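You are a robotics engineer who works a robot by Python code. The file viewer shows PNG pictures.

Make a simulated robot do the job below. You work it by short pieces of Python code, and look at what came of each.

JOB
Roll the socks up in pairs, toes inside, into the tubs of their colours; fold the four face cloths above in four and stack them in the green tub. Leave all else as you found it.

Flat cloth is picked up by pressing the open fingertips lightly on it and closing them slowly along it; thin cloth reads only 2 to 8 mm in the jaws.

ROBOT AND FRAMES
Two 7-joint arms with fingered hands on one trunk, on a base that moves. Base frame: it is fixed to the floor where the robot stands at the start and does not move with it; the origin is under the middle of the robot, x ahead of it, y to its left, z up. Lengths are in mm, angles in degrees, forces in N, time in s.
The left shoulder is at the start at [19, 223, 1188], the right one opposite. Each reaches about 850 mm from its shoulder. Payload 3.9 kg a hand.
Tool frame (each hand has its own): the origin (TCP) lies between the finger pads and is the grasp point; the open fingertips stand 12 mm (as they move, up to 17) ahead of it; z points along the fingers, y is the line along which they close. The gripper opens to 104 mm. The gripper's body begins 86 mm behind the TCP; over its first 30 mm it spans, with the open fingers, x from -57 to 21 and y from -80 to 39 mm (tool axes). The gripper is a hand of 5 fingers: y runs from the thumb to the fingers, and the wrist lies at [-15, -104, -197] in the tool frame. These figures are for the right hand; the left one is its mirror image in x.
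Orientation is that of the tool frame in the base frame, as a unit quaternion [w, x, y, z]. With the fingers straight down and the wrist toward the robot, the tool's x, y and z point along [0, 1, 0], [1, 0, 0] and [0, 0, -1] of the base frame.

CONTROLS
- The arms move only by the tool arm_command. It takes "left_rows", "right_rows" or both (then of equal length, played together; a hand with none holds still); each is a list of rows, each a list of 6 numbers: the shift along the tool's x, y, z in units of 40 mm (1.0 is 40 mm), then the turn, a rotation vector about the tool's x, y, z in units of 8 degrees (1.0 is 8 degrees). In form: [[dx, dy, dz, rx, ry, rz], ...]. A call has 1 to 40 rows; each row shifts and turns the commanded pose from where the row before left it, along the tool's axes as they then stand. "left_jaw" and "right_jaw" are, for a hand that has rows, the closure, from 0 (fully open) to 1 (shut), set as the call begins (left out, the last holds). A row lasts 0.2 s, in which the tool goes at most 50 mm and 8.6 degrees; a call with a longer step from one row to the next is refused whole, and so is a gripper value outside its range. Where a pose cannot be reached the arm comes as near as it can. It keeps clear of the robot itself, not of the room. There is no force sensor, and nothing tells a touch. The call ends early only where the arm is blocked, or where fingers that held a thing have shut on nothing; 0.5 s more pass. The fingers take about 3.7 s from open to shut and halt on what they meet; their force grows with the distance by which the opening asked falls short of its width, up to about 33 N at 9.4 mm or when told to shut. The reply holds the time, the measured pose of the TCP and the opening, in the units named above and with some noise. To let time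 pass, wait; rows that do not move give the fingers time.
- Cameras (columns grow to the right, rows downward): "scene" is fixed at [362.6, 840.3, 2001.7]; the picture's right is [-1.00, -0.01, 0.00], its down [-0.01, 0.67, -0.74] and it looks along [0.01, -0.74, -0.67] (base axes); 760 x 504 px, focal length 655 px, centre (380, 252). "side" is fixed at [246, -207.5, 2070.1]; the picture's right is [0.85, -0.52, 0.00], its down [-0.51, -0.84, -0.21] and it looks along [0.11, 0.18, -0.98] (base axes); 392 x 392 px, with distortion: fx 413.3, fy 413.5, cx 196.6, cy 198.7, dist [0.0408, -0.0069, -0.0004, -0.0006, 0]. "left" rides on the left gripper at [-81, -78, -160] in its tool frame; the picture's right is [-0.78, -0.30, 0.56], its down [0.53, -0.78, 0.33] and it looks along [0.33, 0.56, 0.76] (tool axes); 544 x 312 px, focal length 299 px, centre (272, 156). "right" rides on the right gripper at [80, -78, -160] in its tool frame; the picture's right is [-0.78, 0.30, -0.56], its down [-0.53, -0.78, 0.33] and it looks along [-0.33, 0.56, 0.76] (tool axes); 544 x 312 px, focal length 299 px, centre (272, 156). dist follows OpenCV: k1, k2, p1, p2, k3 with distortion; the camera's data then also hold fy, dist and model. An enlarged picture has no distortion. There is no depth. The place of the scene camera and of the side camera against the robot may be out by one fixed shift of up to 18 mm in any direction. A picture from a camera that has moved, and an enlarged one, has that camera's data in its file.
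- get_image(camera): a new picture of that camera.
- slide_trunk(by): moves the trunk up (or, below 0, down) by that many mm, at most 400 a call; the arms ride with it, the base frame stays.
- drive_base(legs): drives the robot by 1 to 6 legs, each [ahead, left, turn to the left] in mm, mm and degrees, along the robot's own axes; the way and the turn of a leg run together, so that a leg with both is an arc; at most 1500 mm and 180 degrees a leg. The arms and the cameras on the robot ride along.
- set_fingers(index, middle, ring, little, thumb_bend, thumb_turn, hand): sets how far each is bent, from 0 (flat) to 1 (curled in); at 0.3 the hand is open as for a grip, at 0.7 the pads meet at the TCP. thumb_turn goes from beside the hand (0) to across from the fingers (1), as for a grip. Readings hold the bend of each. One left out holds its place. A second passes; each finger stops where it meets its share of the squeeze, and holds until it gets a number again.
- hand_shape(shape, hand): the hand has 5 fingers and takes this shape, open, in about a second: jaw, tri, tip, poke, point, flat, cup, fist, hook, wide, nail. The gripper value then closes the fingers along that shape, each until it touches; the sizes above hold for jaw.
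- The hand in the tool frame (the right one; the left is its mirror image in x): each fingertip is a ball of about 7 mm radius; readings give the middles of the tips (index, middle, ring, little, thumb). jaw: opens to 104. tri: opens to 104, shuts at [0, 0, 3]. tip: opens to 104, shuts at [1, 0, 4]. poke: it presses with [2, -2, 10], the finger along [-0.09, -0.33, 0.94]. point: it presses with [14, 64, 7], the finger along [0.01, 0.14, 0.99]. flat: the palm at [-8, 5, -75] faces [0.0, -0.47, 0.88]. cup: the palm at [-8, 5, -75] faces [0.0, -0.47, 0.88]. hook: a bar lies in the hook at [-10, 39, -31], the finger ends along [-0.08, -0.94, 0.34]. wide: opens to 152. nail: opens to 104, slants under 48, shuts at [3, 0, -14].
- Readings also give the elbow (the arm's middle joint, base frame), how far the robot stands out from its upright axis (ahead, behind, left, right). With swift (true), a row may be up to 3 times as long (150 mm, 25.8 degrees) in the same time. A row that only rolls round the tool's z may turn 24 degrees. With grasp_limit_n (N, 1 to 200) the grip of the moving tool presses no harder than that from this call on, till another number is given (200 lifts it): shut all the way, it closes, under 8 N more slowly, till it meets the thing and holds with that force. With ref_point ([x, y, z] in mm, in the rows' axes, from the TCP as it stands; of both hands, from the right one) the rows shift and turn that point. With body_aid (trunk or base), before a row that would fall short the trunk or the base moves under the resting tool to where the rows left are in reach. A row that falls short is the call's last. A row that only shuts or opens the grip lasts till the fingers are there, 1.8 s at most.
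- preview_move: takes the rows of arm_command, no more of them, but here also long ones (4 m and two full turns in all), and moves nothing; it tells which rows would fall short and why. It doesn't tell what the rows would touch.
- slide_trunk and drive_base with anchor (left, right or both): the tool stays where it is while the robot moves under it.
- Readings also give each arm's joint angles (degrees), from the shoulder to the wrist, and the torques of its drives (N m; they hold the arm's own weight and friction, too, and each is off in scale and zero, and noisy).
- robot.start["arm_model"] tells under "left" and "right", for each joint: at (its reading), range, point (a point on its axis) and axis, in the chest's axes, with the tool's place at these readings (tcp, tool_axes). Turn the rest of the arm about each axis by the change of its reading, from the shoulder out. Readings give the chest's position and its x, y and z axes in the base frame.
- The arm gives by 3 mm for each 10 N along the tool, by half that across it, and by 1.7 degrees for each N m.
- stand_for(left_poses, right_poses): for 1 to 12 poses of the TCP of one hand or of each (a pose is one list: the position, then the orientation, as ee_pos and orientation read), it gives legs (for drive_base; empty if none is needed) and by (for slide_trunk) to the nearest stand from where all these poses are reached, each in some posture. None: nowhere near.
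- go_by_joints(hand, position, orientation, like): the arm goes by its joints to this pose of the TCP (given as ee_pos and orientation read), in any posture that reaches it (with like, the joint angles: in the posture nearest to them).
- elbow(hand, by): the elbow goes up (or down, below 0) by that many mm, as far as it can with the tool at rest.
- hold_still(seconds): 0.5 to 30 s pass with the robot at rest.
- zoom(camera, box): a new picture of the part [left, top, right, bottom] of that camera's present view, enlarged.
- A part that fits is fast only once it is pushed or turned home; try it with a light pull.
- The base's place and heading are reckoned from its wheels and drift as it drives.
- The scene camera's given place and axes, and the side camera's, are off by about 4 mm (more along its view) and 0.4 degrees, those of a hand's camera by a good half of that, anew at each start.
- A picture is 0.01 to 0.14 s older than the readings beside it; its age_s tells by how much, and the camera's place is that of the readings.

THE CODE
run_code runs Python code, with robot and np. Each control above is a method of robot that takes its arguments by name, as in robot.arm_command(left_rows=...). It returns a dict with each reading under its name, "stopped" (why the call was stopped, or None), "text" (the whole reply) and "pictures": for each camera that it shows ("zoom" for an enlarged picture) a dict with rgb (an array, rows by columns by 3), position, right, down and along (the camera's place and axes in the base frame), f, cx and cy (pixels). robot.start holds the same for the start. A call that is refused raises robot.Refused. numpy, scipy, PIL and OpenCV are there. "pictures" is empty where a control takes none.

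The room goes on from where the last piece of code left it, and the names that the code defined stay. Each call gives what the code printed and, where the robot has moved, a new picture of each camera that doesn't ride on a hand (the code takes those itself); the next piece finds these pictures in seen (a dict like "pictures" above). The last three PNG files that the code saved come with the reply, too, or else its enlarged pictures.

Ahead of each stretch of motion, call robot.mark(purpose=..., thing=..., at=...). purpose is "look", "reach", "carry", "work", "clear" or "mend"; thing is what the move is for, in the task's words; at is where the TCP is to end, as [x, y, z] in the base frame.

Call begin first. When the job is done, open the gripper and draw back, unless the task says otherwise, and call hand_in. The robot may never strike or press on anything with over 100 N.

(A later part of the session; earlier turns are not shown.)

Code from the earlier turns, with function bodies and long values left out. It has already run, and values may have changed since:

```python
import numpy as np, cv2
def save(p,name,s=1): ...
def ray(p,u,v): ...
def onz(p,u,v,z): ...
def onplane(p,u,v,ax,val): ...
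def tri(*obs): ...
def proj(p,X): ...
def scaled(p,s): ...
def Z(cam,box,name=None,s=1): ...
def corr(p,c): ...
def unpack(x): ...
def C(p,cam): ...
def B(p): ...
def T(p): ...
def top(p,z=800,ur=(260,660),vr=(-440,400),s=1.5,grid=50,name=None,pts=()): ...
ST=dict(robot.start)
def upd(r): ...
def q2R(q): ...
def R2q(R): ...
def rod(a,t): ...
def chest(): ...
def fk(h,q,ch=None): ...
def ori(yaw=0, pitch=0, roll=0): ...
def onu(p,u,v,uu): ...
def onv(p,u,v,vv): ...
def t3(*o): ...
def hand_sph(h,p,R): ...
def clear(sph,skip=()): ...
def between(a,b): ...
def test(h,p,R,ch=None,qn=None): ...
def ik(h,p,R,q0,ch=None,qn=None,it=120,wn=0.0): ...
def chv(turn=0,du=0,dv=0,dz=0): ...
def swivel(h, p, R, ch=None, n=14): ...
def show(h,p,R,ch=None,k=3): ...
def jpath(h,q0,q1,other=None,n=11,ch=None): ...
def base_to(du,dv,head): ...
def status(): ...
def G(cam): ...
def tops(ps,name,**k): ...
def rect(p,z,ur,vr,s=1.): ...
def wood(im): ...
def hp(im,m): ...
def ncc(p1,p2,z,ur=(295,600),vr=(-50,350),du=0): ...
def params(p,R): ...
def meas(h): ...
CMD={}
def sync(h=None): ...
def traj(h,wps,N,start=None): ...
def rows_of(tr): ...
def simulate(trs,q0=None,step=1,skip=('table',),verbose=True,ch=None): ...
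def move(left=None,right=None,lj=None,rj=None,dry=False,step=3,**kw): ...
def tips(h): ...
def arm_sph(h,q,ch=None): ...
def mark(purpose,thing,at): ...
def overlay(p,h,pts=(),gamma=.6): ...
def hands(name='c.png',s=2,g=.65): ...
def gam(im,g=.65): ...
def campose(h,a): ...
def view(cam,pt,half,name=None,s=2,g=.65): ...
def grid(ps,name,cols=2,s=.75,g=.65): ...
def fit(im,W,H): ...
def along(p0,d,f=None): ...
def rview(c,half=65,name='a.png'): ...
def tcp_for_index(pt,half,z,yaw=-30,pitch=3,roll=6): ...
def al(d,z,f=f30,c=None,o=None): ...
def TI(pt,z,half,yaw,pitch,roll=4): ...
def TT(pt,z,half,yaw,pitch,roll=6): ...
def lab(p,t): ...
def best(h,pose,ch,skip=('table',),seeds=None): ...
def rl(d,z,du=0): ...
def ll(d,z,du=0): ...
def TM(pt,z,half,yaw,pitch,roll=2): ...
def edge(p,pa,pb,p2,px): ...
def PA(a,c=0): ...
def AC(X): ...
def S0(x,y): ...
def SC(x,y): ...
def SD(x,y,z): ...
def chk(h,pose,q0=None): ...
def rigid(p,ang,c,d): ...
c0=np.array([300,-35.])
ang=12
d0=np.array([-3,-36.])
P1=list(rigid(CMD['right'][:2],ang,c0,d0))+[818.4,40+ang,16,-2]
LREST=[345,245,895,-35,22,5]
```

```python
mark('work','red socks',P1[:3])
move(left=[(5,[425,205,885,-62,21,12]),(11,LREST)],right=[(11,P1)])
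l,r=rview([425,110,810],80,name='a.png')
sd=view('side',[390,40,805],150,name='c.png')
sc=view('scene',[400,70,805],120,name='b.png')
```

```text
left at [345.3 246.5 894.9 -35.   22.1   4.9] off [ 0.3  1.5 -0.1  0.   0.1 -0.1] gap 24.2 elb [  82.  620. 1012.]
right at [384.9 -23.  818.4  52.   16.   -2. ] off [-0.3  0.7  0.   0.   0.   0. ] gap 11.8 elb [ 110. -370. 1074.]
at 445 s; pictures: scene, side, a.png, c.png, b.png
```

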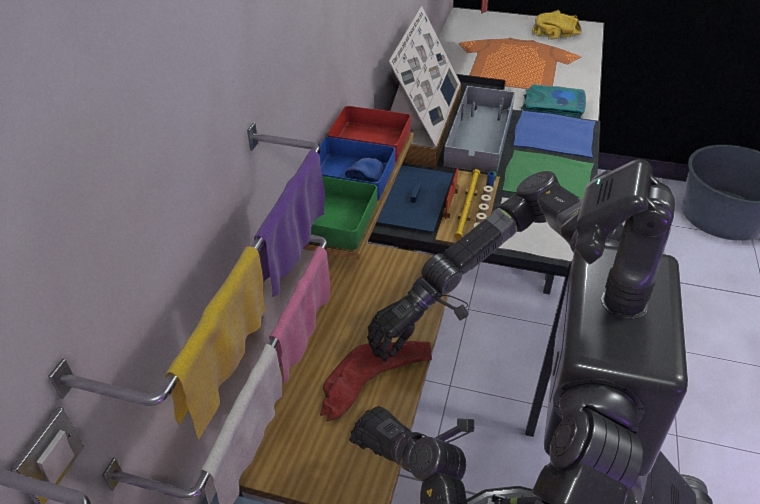

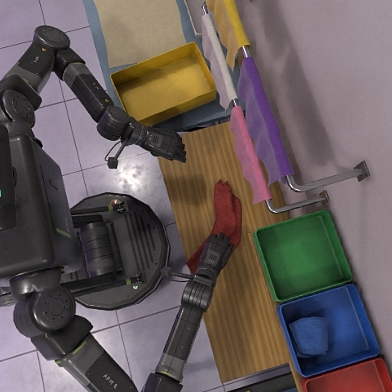

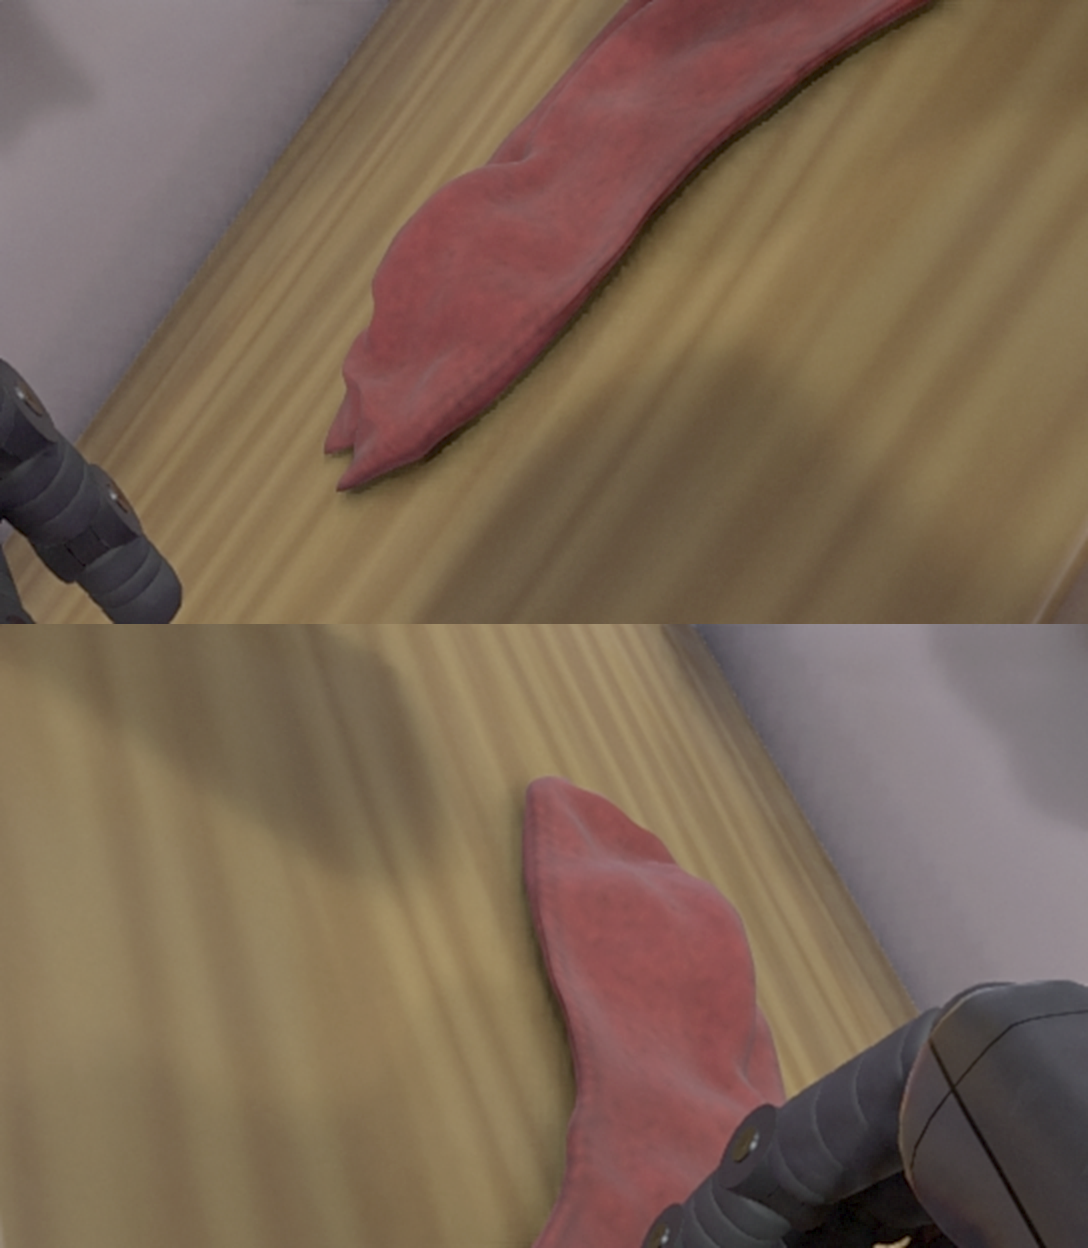

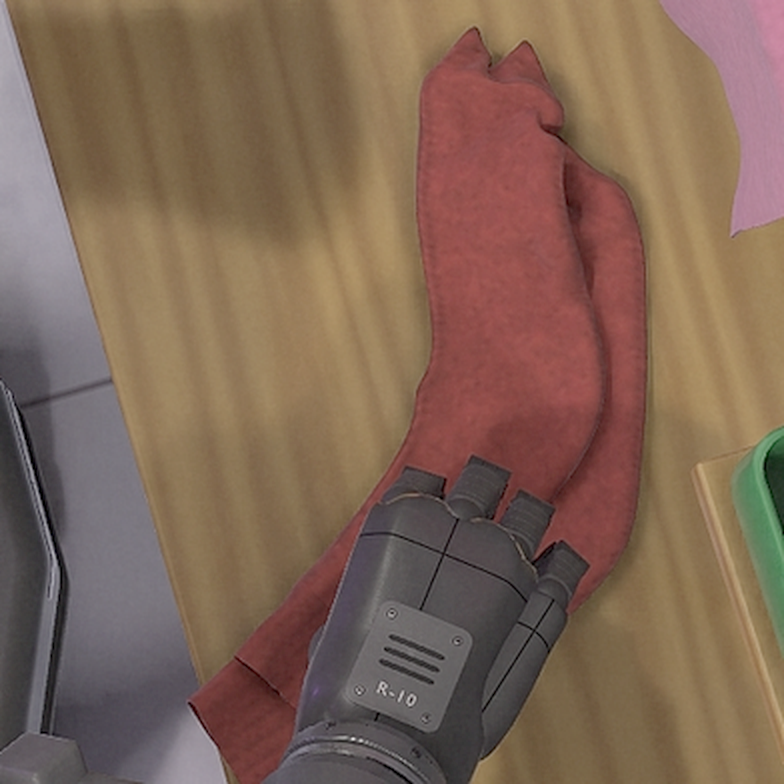

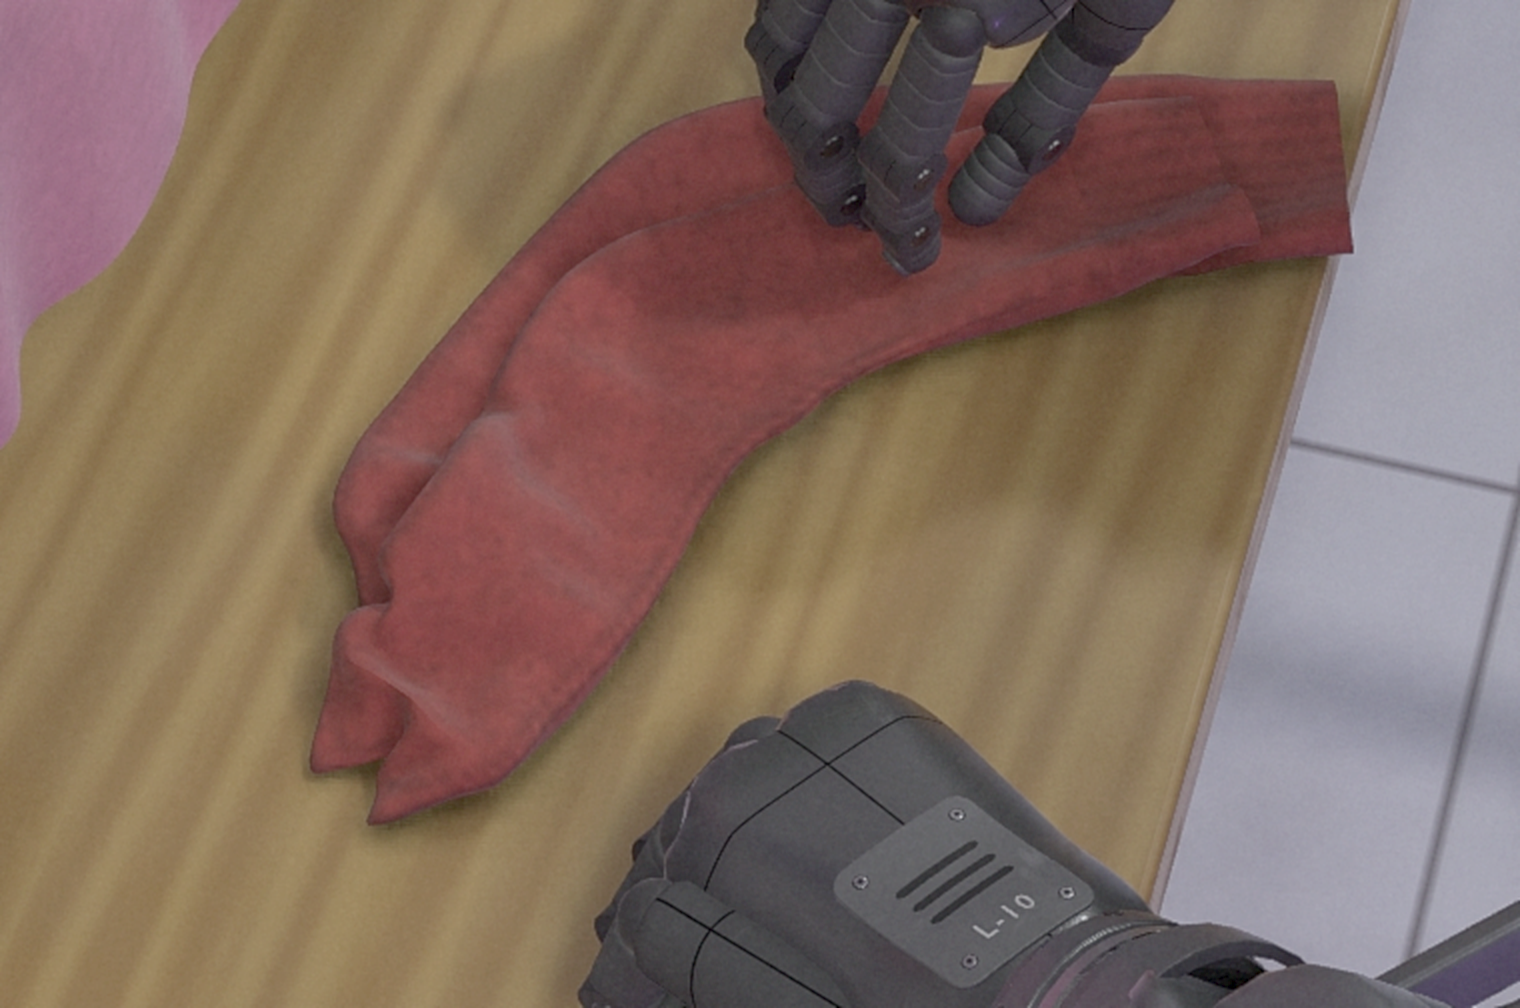

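```python
print('tip in', t3((l,338,490),(sd,476,28),(sc,370,824)))
print('tip out', t3((l,325,453),(sd,526,41),(sc,311,771)))
print('tip in L', T(onz(l,338,490,803)), 'tip out L',T(onz(l,325,453,803)))
print('tip in S', T(onz(sd,476,28,803)), 'tip out S',T(onz(sd,526,41,803)))
print('tip in C', T(onz(sc,370,824,803)), 'tip out C',T(onz(sc,311,771,803)))
print('ridge', t3((l,345,372),(sc,340,640)))
tops([sd,sc],'b.png',z=806,ur=(270,520),vr=(-120,200),s=3,grid=20)
```

```text
tip in (array([463., 173., 802.]), [3.2, 1.1, 3.5])
tip out (array([481., 163., 801.]), [3.0, 1.2, 3.3])
tip in L [466.63712291 170.32579464 803.        ] tip out L [482.37442204 160.58202126 803.        ]
tip in S [462.49149396 172.01972875 803.        ] tip out S [479.86210183 161.51943204 803.        ]
tip in C [462.43119192 177.3613337  803.        ] tip out C [480.17642152 167.59078564 803.        ]
ridge (array([483., 138., 813.]), [0.0, 0.0])
at 445 s; pictures: b.png
```

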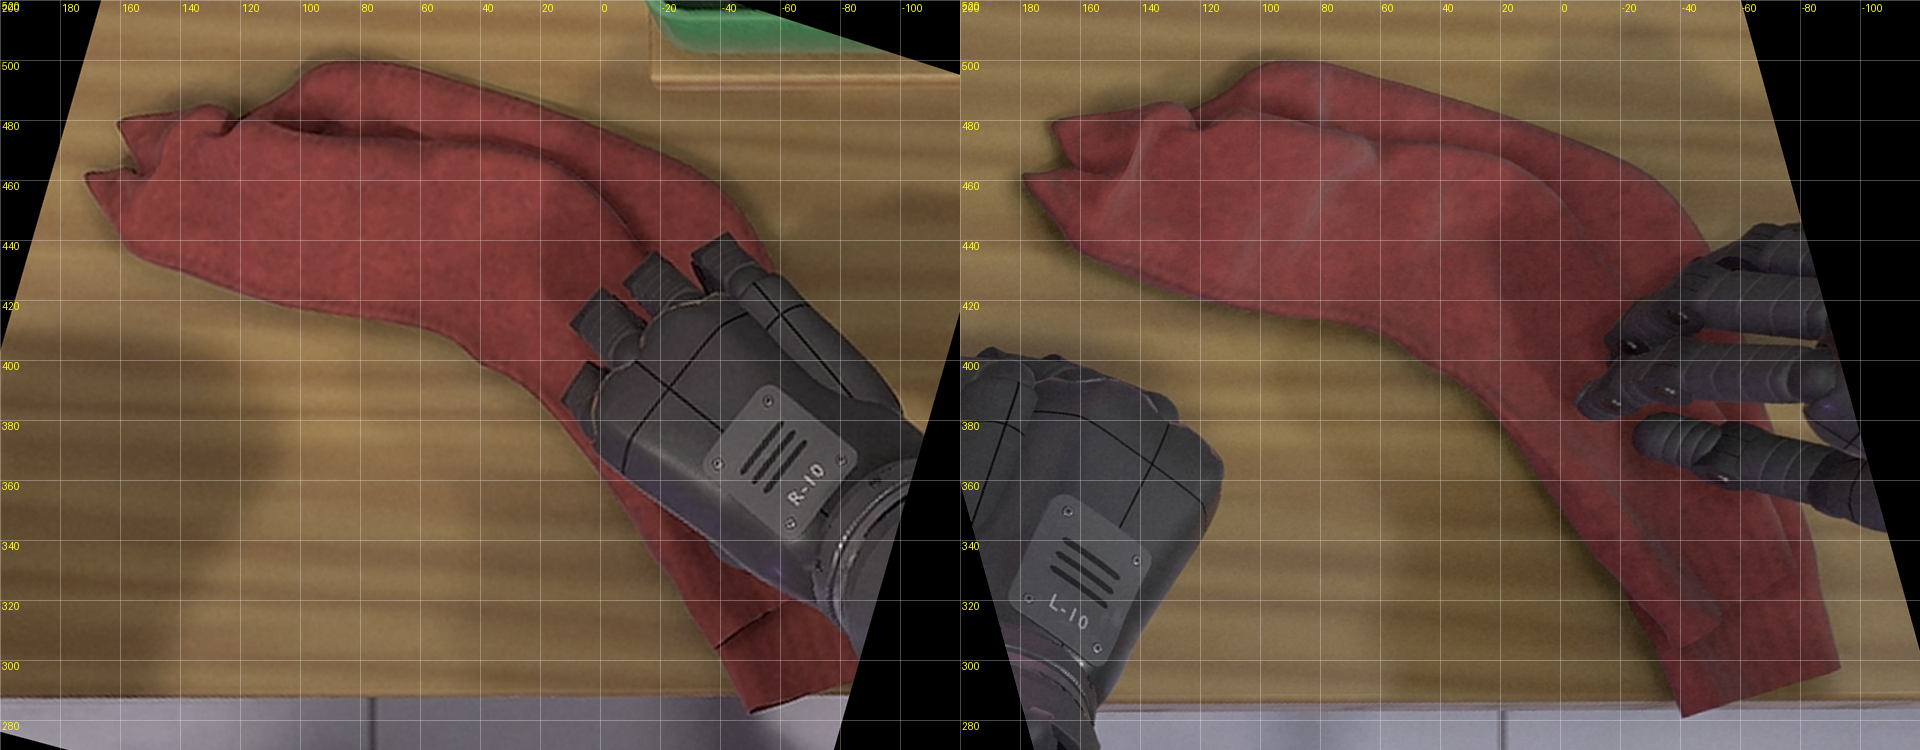

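```python
PA=TT((453,138),813,22,75,-3,-7);print(np.round(PA,1))
wp=[(3,[392,-10,842,55,18,-3]),(8,[440,105,846,70,14,-7]),(11,[PA[0]-1,PA[1]-4,826,75,2,-7]),(13,PA)]
move(right=wp,dry=True,step=2)
```

```text
[458.4 159.5 815.   75.   -3.   -7. ]
max step 30.1 5.2
 0 r [ 48  63 -78 114  54 -21   5] e0 [(134, 'shelf', 'wrist'), (140, 'lowcloth', 'kn')] | (208, 'fm', 'fm')
 2 r [ 50  63 -78 115  57 -20   3] e0 [(123, 'lowcloth', 'kn'), (125, 'shelf', 'wrist')] | (197, 'fm', 'fm')
 4 r [ 54  60 -80 113  61 -22  -1] e0 [(104, 'lowcloth', 'kn'), (109, 'shelf', 'wrist')] | (176, 'fm', 'fm')
 6 r [ 59  50 -82 108  64 -26  -7] e0 [(78, 'shelf', 'wrist'), (80, 'lowcloth', 'palm')] | (132, 'fm', 'fm')
 8 r [ 64  40 -85 100  70 -30 -13] e0 [(47, 'shelf', 'wrist'), (61, 'lowcloth', 'heel')] | (97, 'fm', 'kn')
10 r [ 68  29 -87  91  73 -38 -16] e0 [(37, 'lowcloth', 'wrist'), (41, 'shelf', 'fore')] | (75, 'fm', 'kn')
12 r [ 70  23 -90  85  73 -44 -14] e0 [(25, 'lowcloth', 'wrist'), (43, 'shelf', 'fore')] | (73, 'fm', 'palm')
13 r [ 71  21 -90  84  72 -46 -14] e0 [(23, 'lowcloth', 'wrist'), (44, 'shelf', 'fore')] | (71, 'fm', 'palm')
every row is in reach
right fingertips at the last pose, as now bent (base frame): [[486.0, 47.0, 809.0], [500.0, 38.0, 811.0], [515.0, 31.0, 816.0], [528.0, 27.0, 831.0], [478.0, 22.0, 812.0]]
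at 445 s; pictures: scene, side
```

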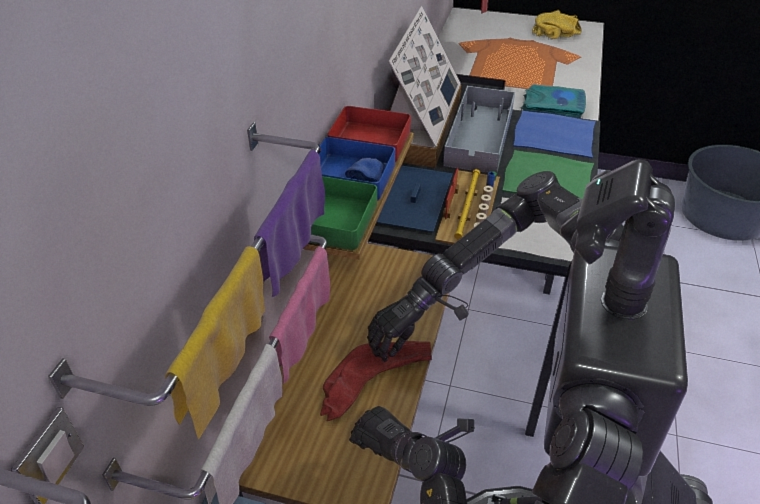

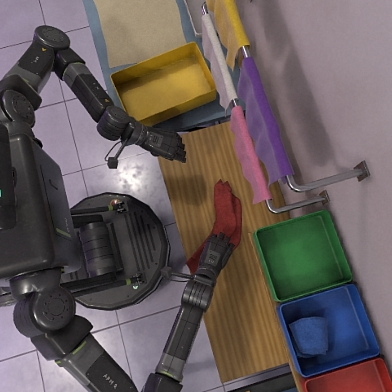

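```python
PA=TT((453,138),816,22,75,-3,-7)
wp=[(3,[392,-10,842,55,18,-3]),(8,[440,105,846,70,14,-7]),(11,[PA[0]-1,PA[1]-4,828,75,2,-7]),(13,PA)]
mark('reach','red socks',PA[:3])
move(right=wp,rj=0.70)
print(tips('right'))
l,r=rview([455,150,810],50,name='a.png')
sc=view('scene',[455,140,815],60,name='b.png')
```

```text
right at [458.6 160.6 817.7  75.1  -3.   -7.1] off [ 0.2  1.1 -0.3  0.1  0.  -0.1] gap 31.7 elb [ 279. -188. 1076.]
[[458.5 183.5 811.6]
 [475.6 178.9 813.4]
 [491.2 175.5 819.1]
 [504.8 174.6 833. ]
 [452.6 137.  816.1]]
at 448 s; pictures: scene, side, a.png, b.png
```

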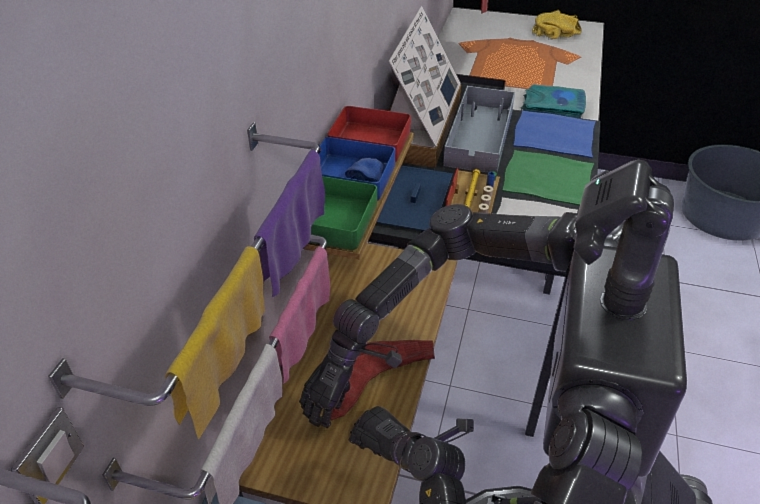

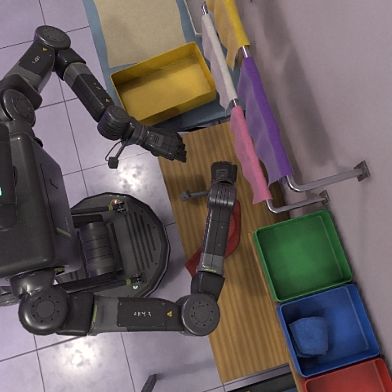

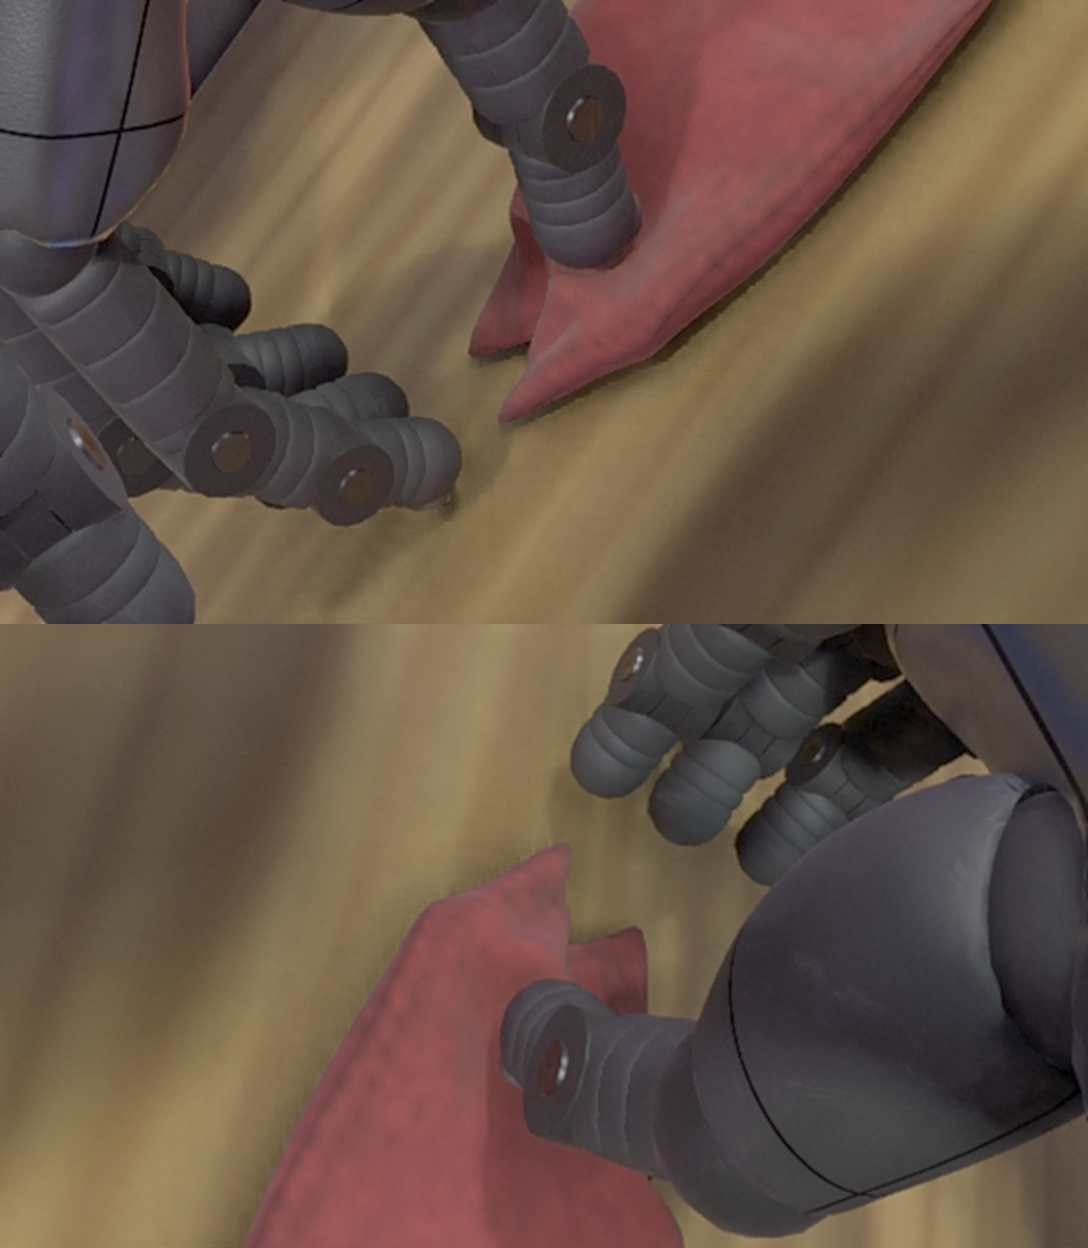

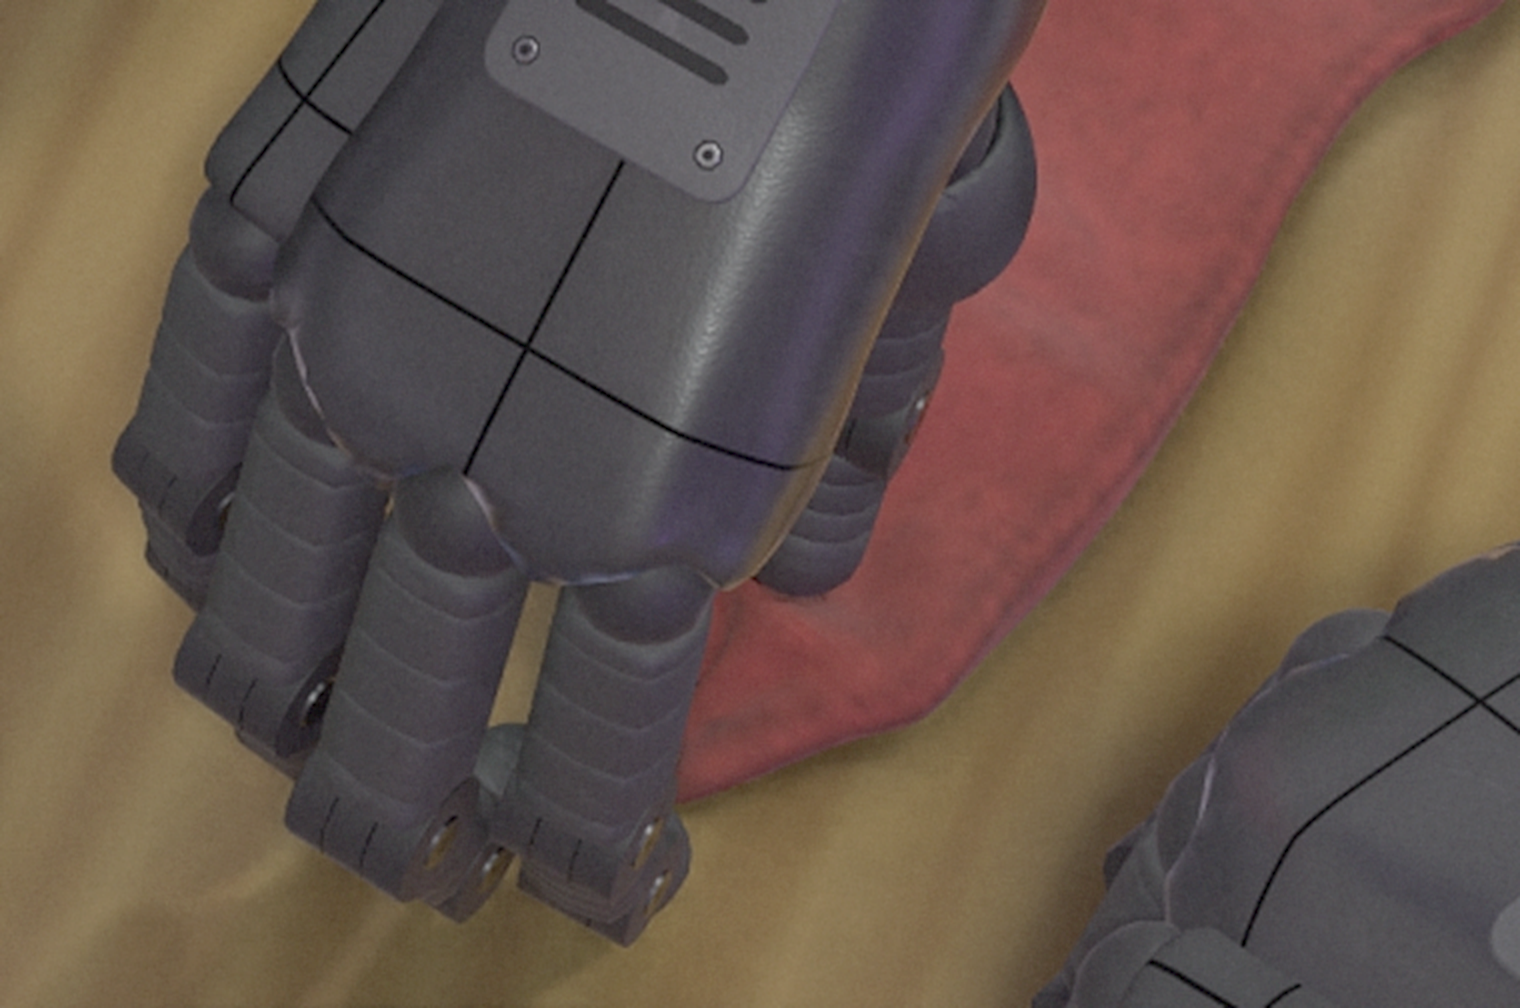

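```python
th=(452.6,136)
wp=[(1,TT(th,813,21,75,-3,-7)),(2,TT(th,812.3,19.5,75,-3,-7)),(9,TT(th,812,8,75,-3,-7)),(11,TT(th,812.5,7.5,75,0,-7))]
mark('reach','red socks',wp[-1][1][:3])
move(right=wp,rj=1.0,grasp_limit_n=6)
print(tips('right'))
l,r=rview([455,140,812],50,name='a.png')
sc=view('scene',[455,130,815],60,name='b.png')
```

```text
right at [ 4.546e+02  1.444e+02  8.151e+02  7.520e+01  2.000e-01 -7.200e+00] off [ 0.5  1.  -0.6  0.2  0.2 -0.2] gap 0.0 elb [ 266. -211. 1070.]
[[449.1 145.6 811.2]
 [467.1 142.8 811.2]
 [480.9 137.4 818.1]
 [494.8 136.3 832.4]
 [453.6 136.6 811.6]]
at 451 s; pictures: scene, side, a.png, b.png
```

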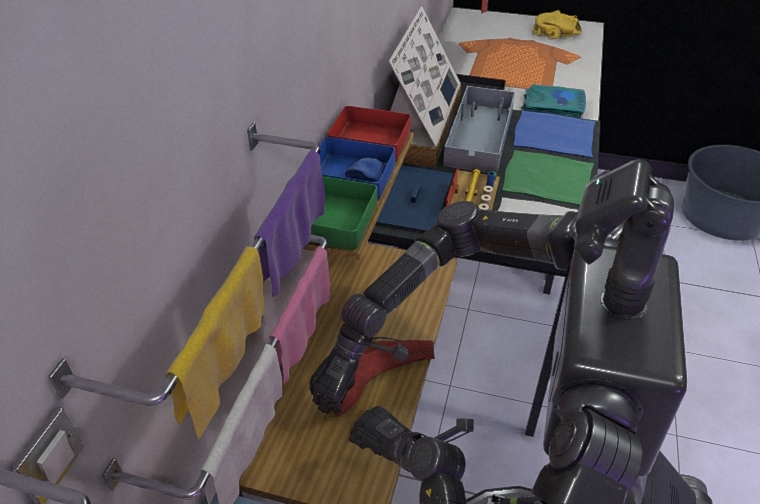

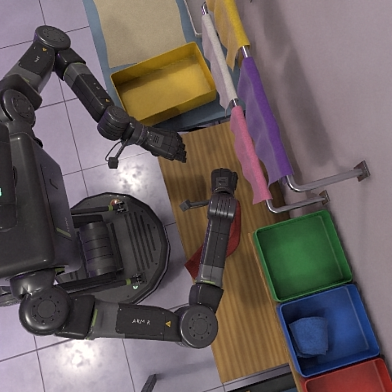

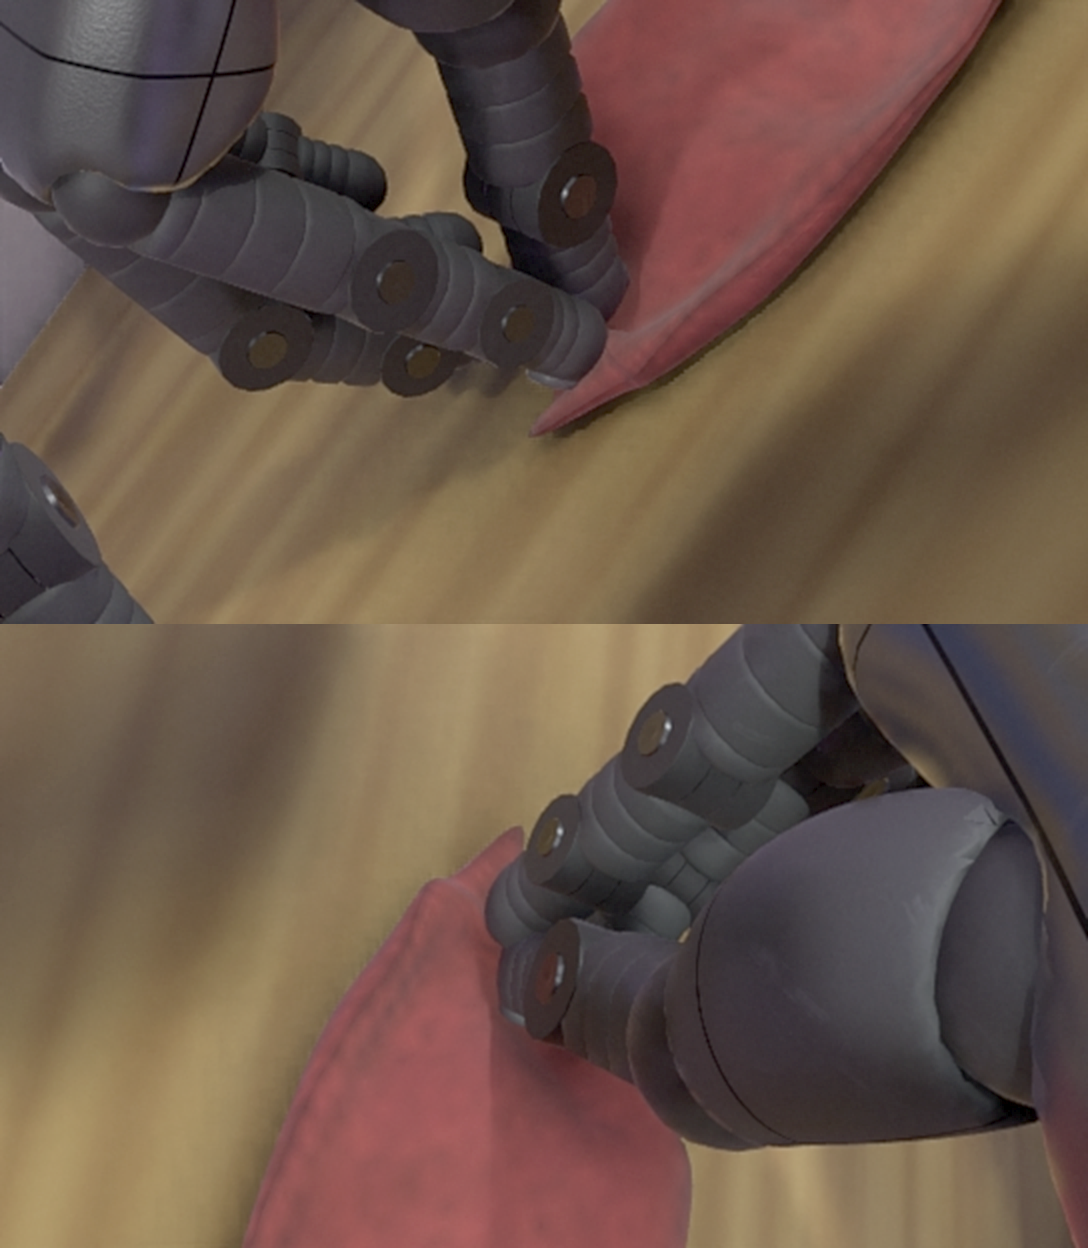

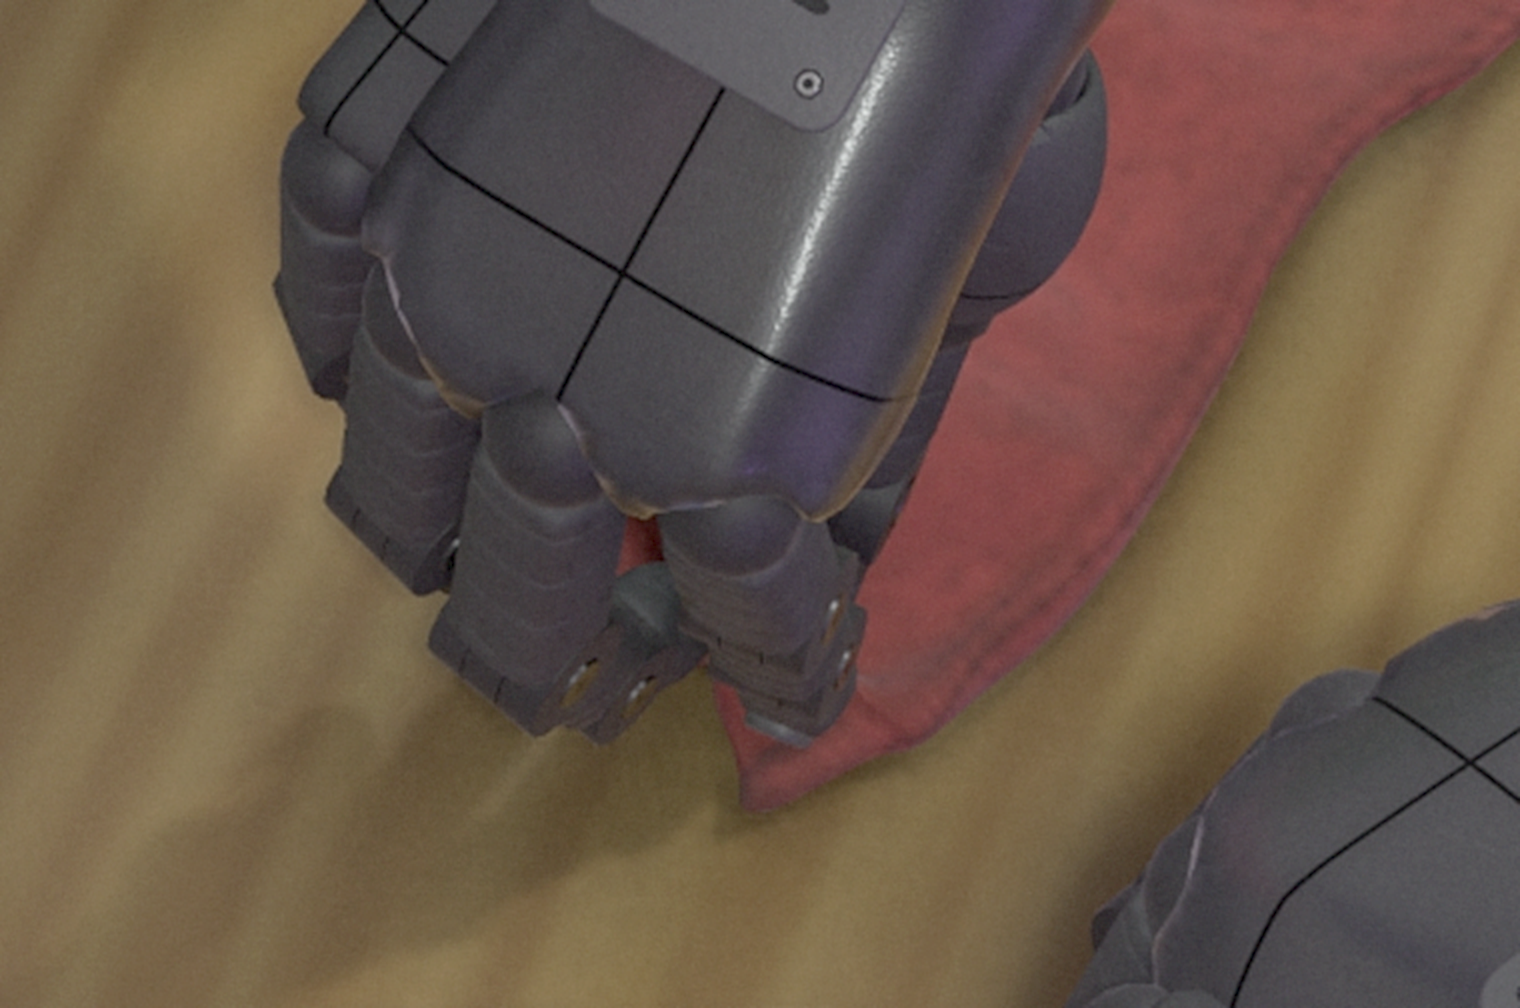

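```python
P=TT((452,134),826,7.5,75,14,-7)
mark('work','red socks',P[:3])
move(right=[(3,P)])
print(tips('right'))
l,r=rview([455,140,815],50,name='a.png')
sc=view('scene',[455,130,815],60,name='b.png')
```

```text
right at [454.  141.3 830.2  75.2  13.8  -7. ] off [ 0.7  0.9 -0.7  0.2 -0.2 -0. ] gap 0.0 elb [ 240. -247. 1053.]
[[448.7 143.5 826.3]
 [466.7 140.6 826.8]
 [480.2 133.7 833.1]
 [493.2 129.3 847.5]
 [453.3 134.5 824.9]]
at 452 s; pictures: scene, side, a.png, b.png
```

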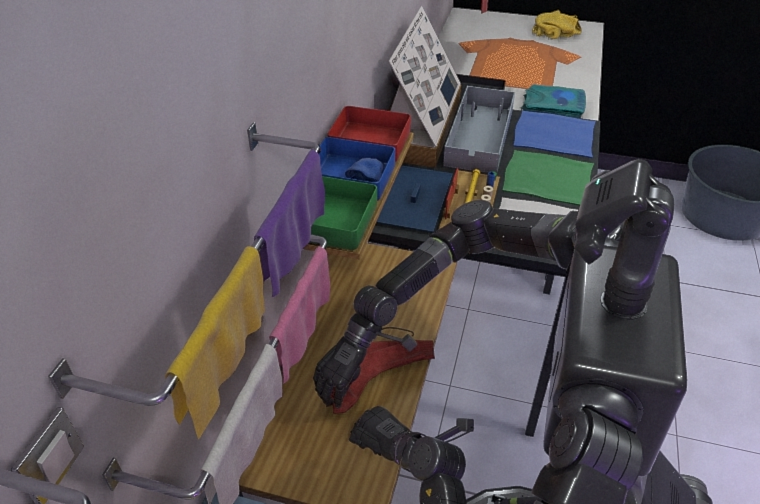

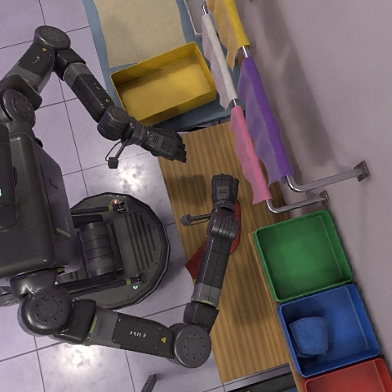

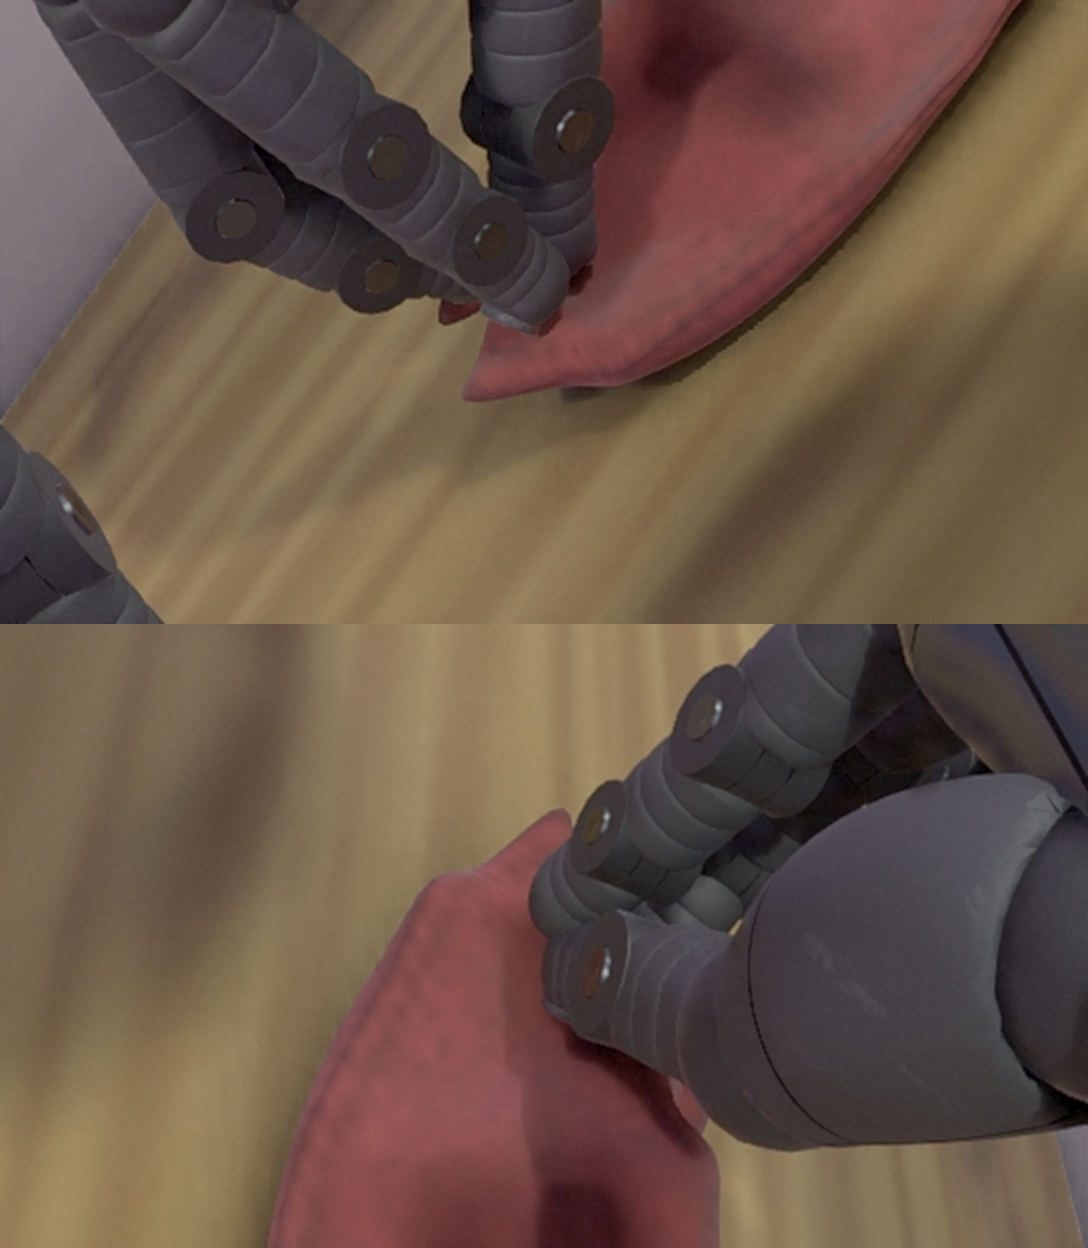

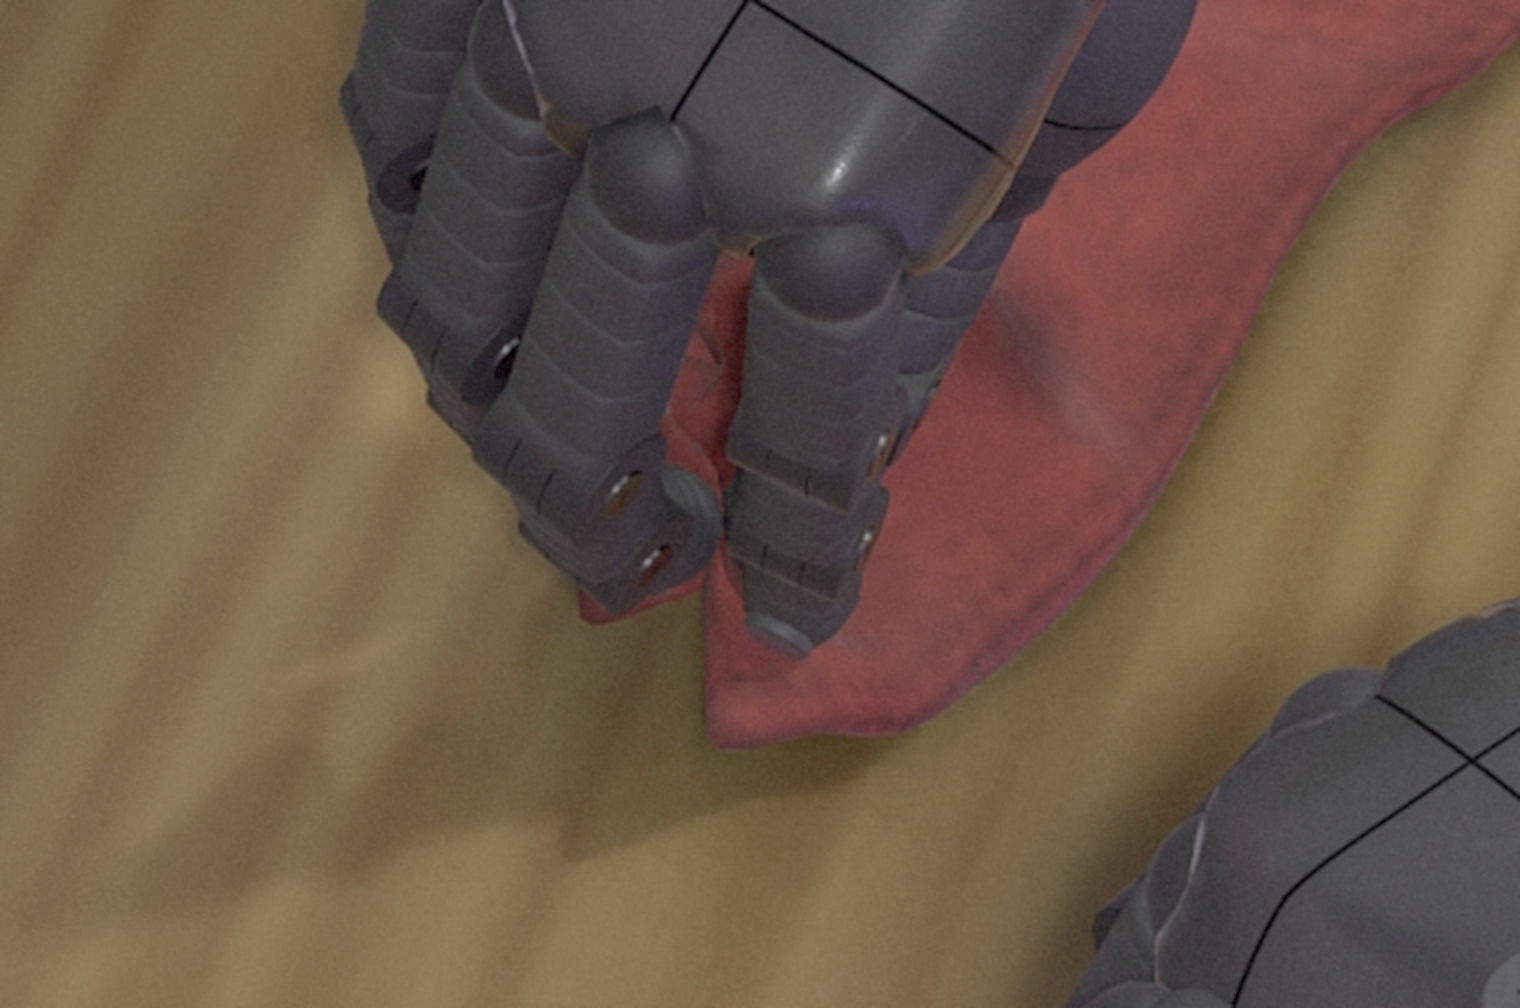

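```python
P1=TT((449,122),836,7.5,72,32,-10);P2=TT((445,104),836,7.5,70,48,-11)
move(right=[(4,P1),(8,P2)],dry=True,step=1)
```

```text
max step 6.8 6.2
 0 r [ 63  33 -84  92  79 -30 -25] e0 [(45, 'lowcloth', 'wrist'), (53, 'shelf', 'wrist')] | (81, 'fm', 'kn')
 1 r [ 62  34 -84  93  79 -28 -26] e0 [(51, 'lowcloth', 'wrist'), (55, 'shelf', 'wrist')] | (82, 'fm', 'kn')
 2 r [ 60  36 -82  94  80 -23 -29] e0 [(64, 'lowcloth', 'flange'), (64, 'shelf', 'wrist')] | (85, 'fm', 'kn')
 3 r [ 56  39 -81  96  86 -16 -36] e0 [(75, 'lowcloth', 'palm'), (80, 'shelf', 'wrist')] | (90, 'fm', 'kn')
 4 r [ 51  40 -77  96  97 -12 -50] e0 [(81, 'lowcloth', 'palm'), (97, 'shelf', 'wrist')] | (94, 'fm', 'fm')
 5 r [ 41  40 -66  96 109 -15 -68] e0 [(87, 'lowcloth', 'kn'), (115, 'shelf', 'wrist')] | (98, 'fm', 'fm')
 6 r [ 31  37 -54  94 117 -19 -83] e0 [(91, 'lowcloth', 'kn'), (135, 'shelf', 'wrist')] | (103, 'fm', 'fm')
 7 r [ 24  34 -45  93 123 -24 -92] e0 [(95, 'lowcloth', 'kn'), (145, 'wall', 'lit')] | (108, 'fm', 'fm')
 8 r [ 22  33 -42  93 124 -25 -95] e0 [(95, 'lowcloth', 'lit'), (146, 'wall', 'lit')] | (110, 'fm', 'fm')
every row is in reach
right fingertips at the last pose, as now bent (base frame): [[456.0, -8.0, 840.0], [470.0, -18.0, 843.0], [478.0, -33.0, 846.0], [483.0, -48.0, 858.0], [458.0, -17.0, 834.0]]
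at 452 s; pictures: scene, side
```

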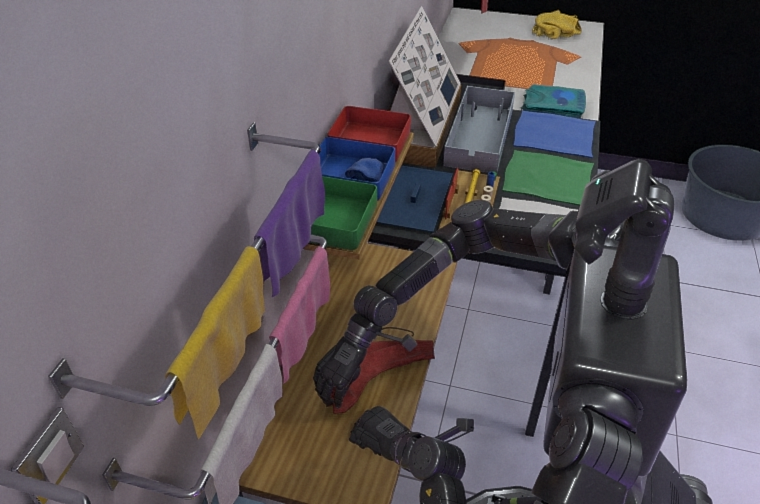

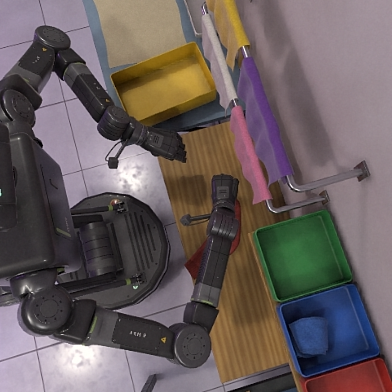

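```python
P1=TT((448,116),846,7.5,73,30,-9)
mark('work','red socks',P1[:3])
move(right=[(2,TT((451,129),838,7.5,74,21,-8)),(5,P1)])
print(tips('right'))
l,r=rview([455,125,818],50,name='a.png')
sc=view('scene',[455,120,815],60,name='b.png')
sd=view('side',[450,120,805],80,name='c.png')
```

```text
right at [448.8 122.6 852.1  73.2  30.   -9. ] off [-0.2  1.7 -0.4  0.2 -0.   0. ] gap 0.0 elb [ 195. -288. 1031.]
[[444.  126.  848.4]
 [461.8 122.  849.9]
 [474.2 112.9 855.5]
 [485.4 104.1 869.4]
 [448.4 117.4 845.2]]
at 454 s; pictures: scene, side, a.png, b.png, c.png
```

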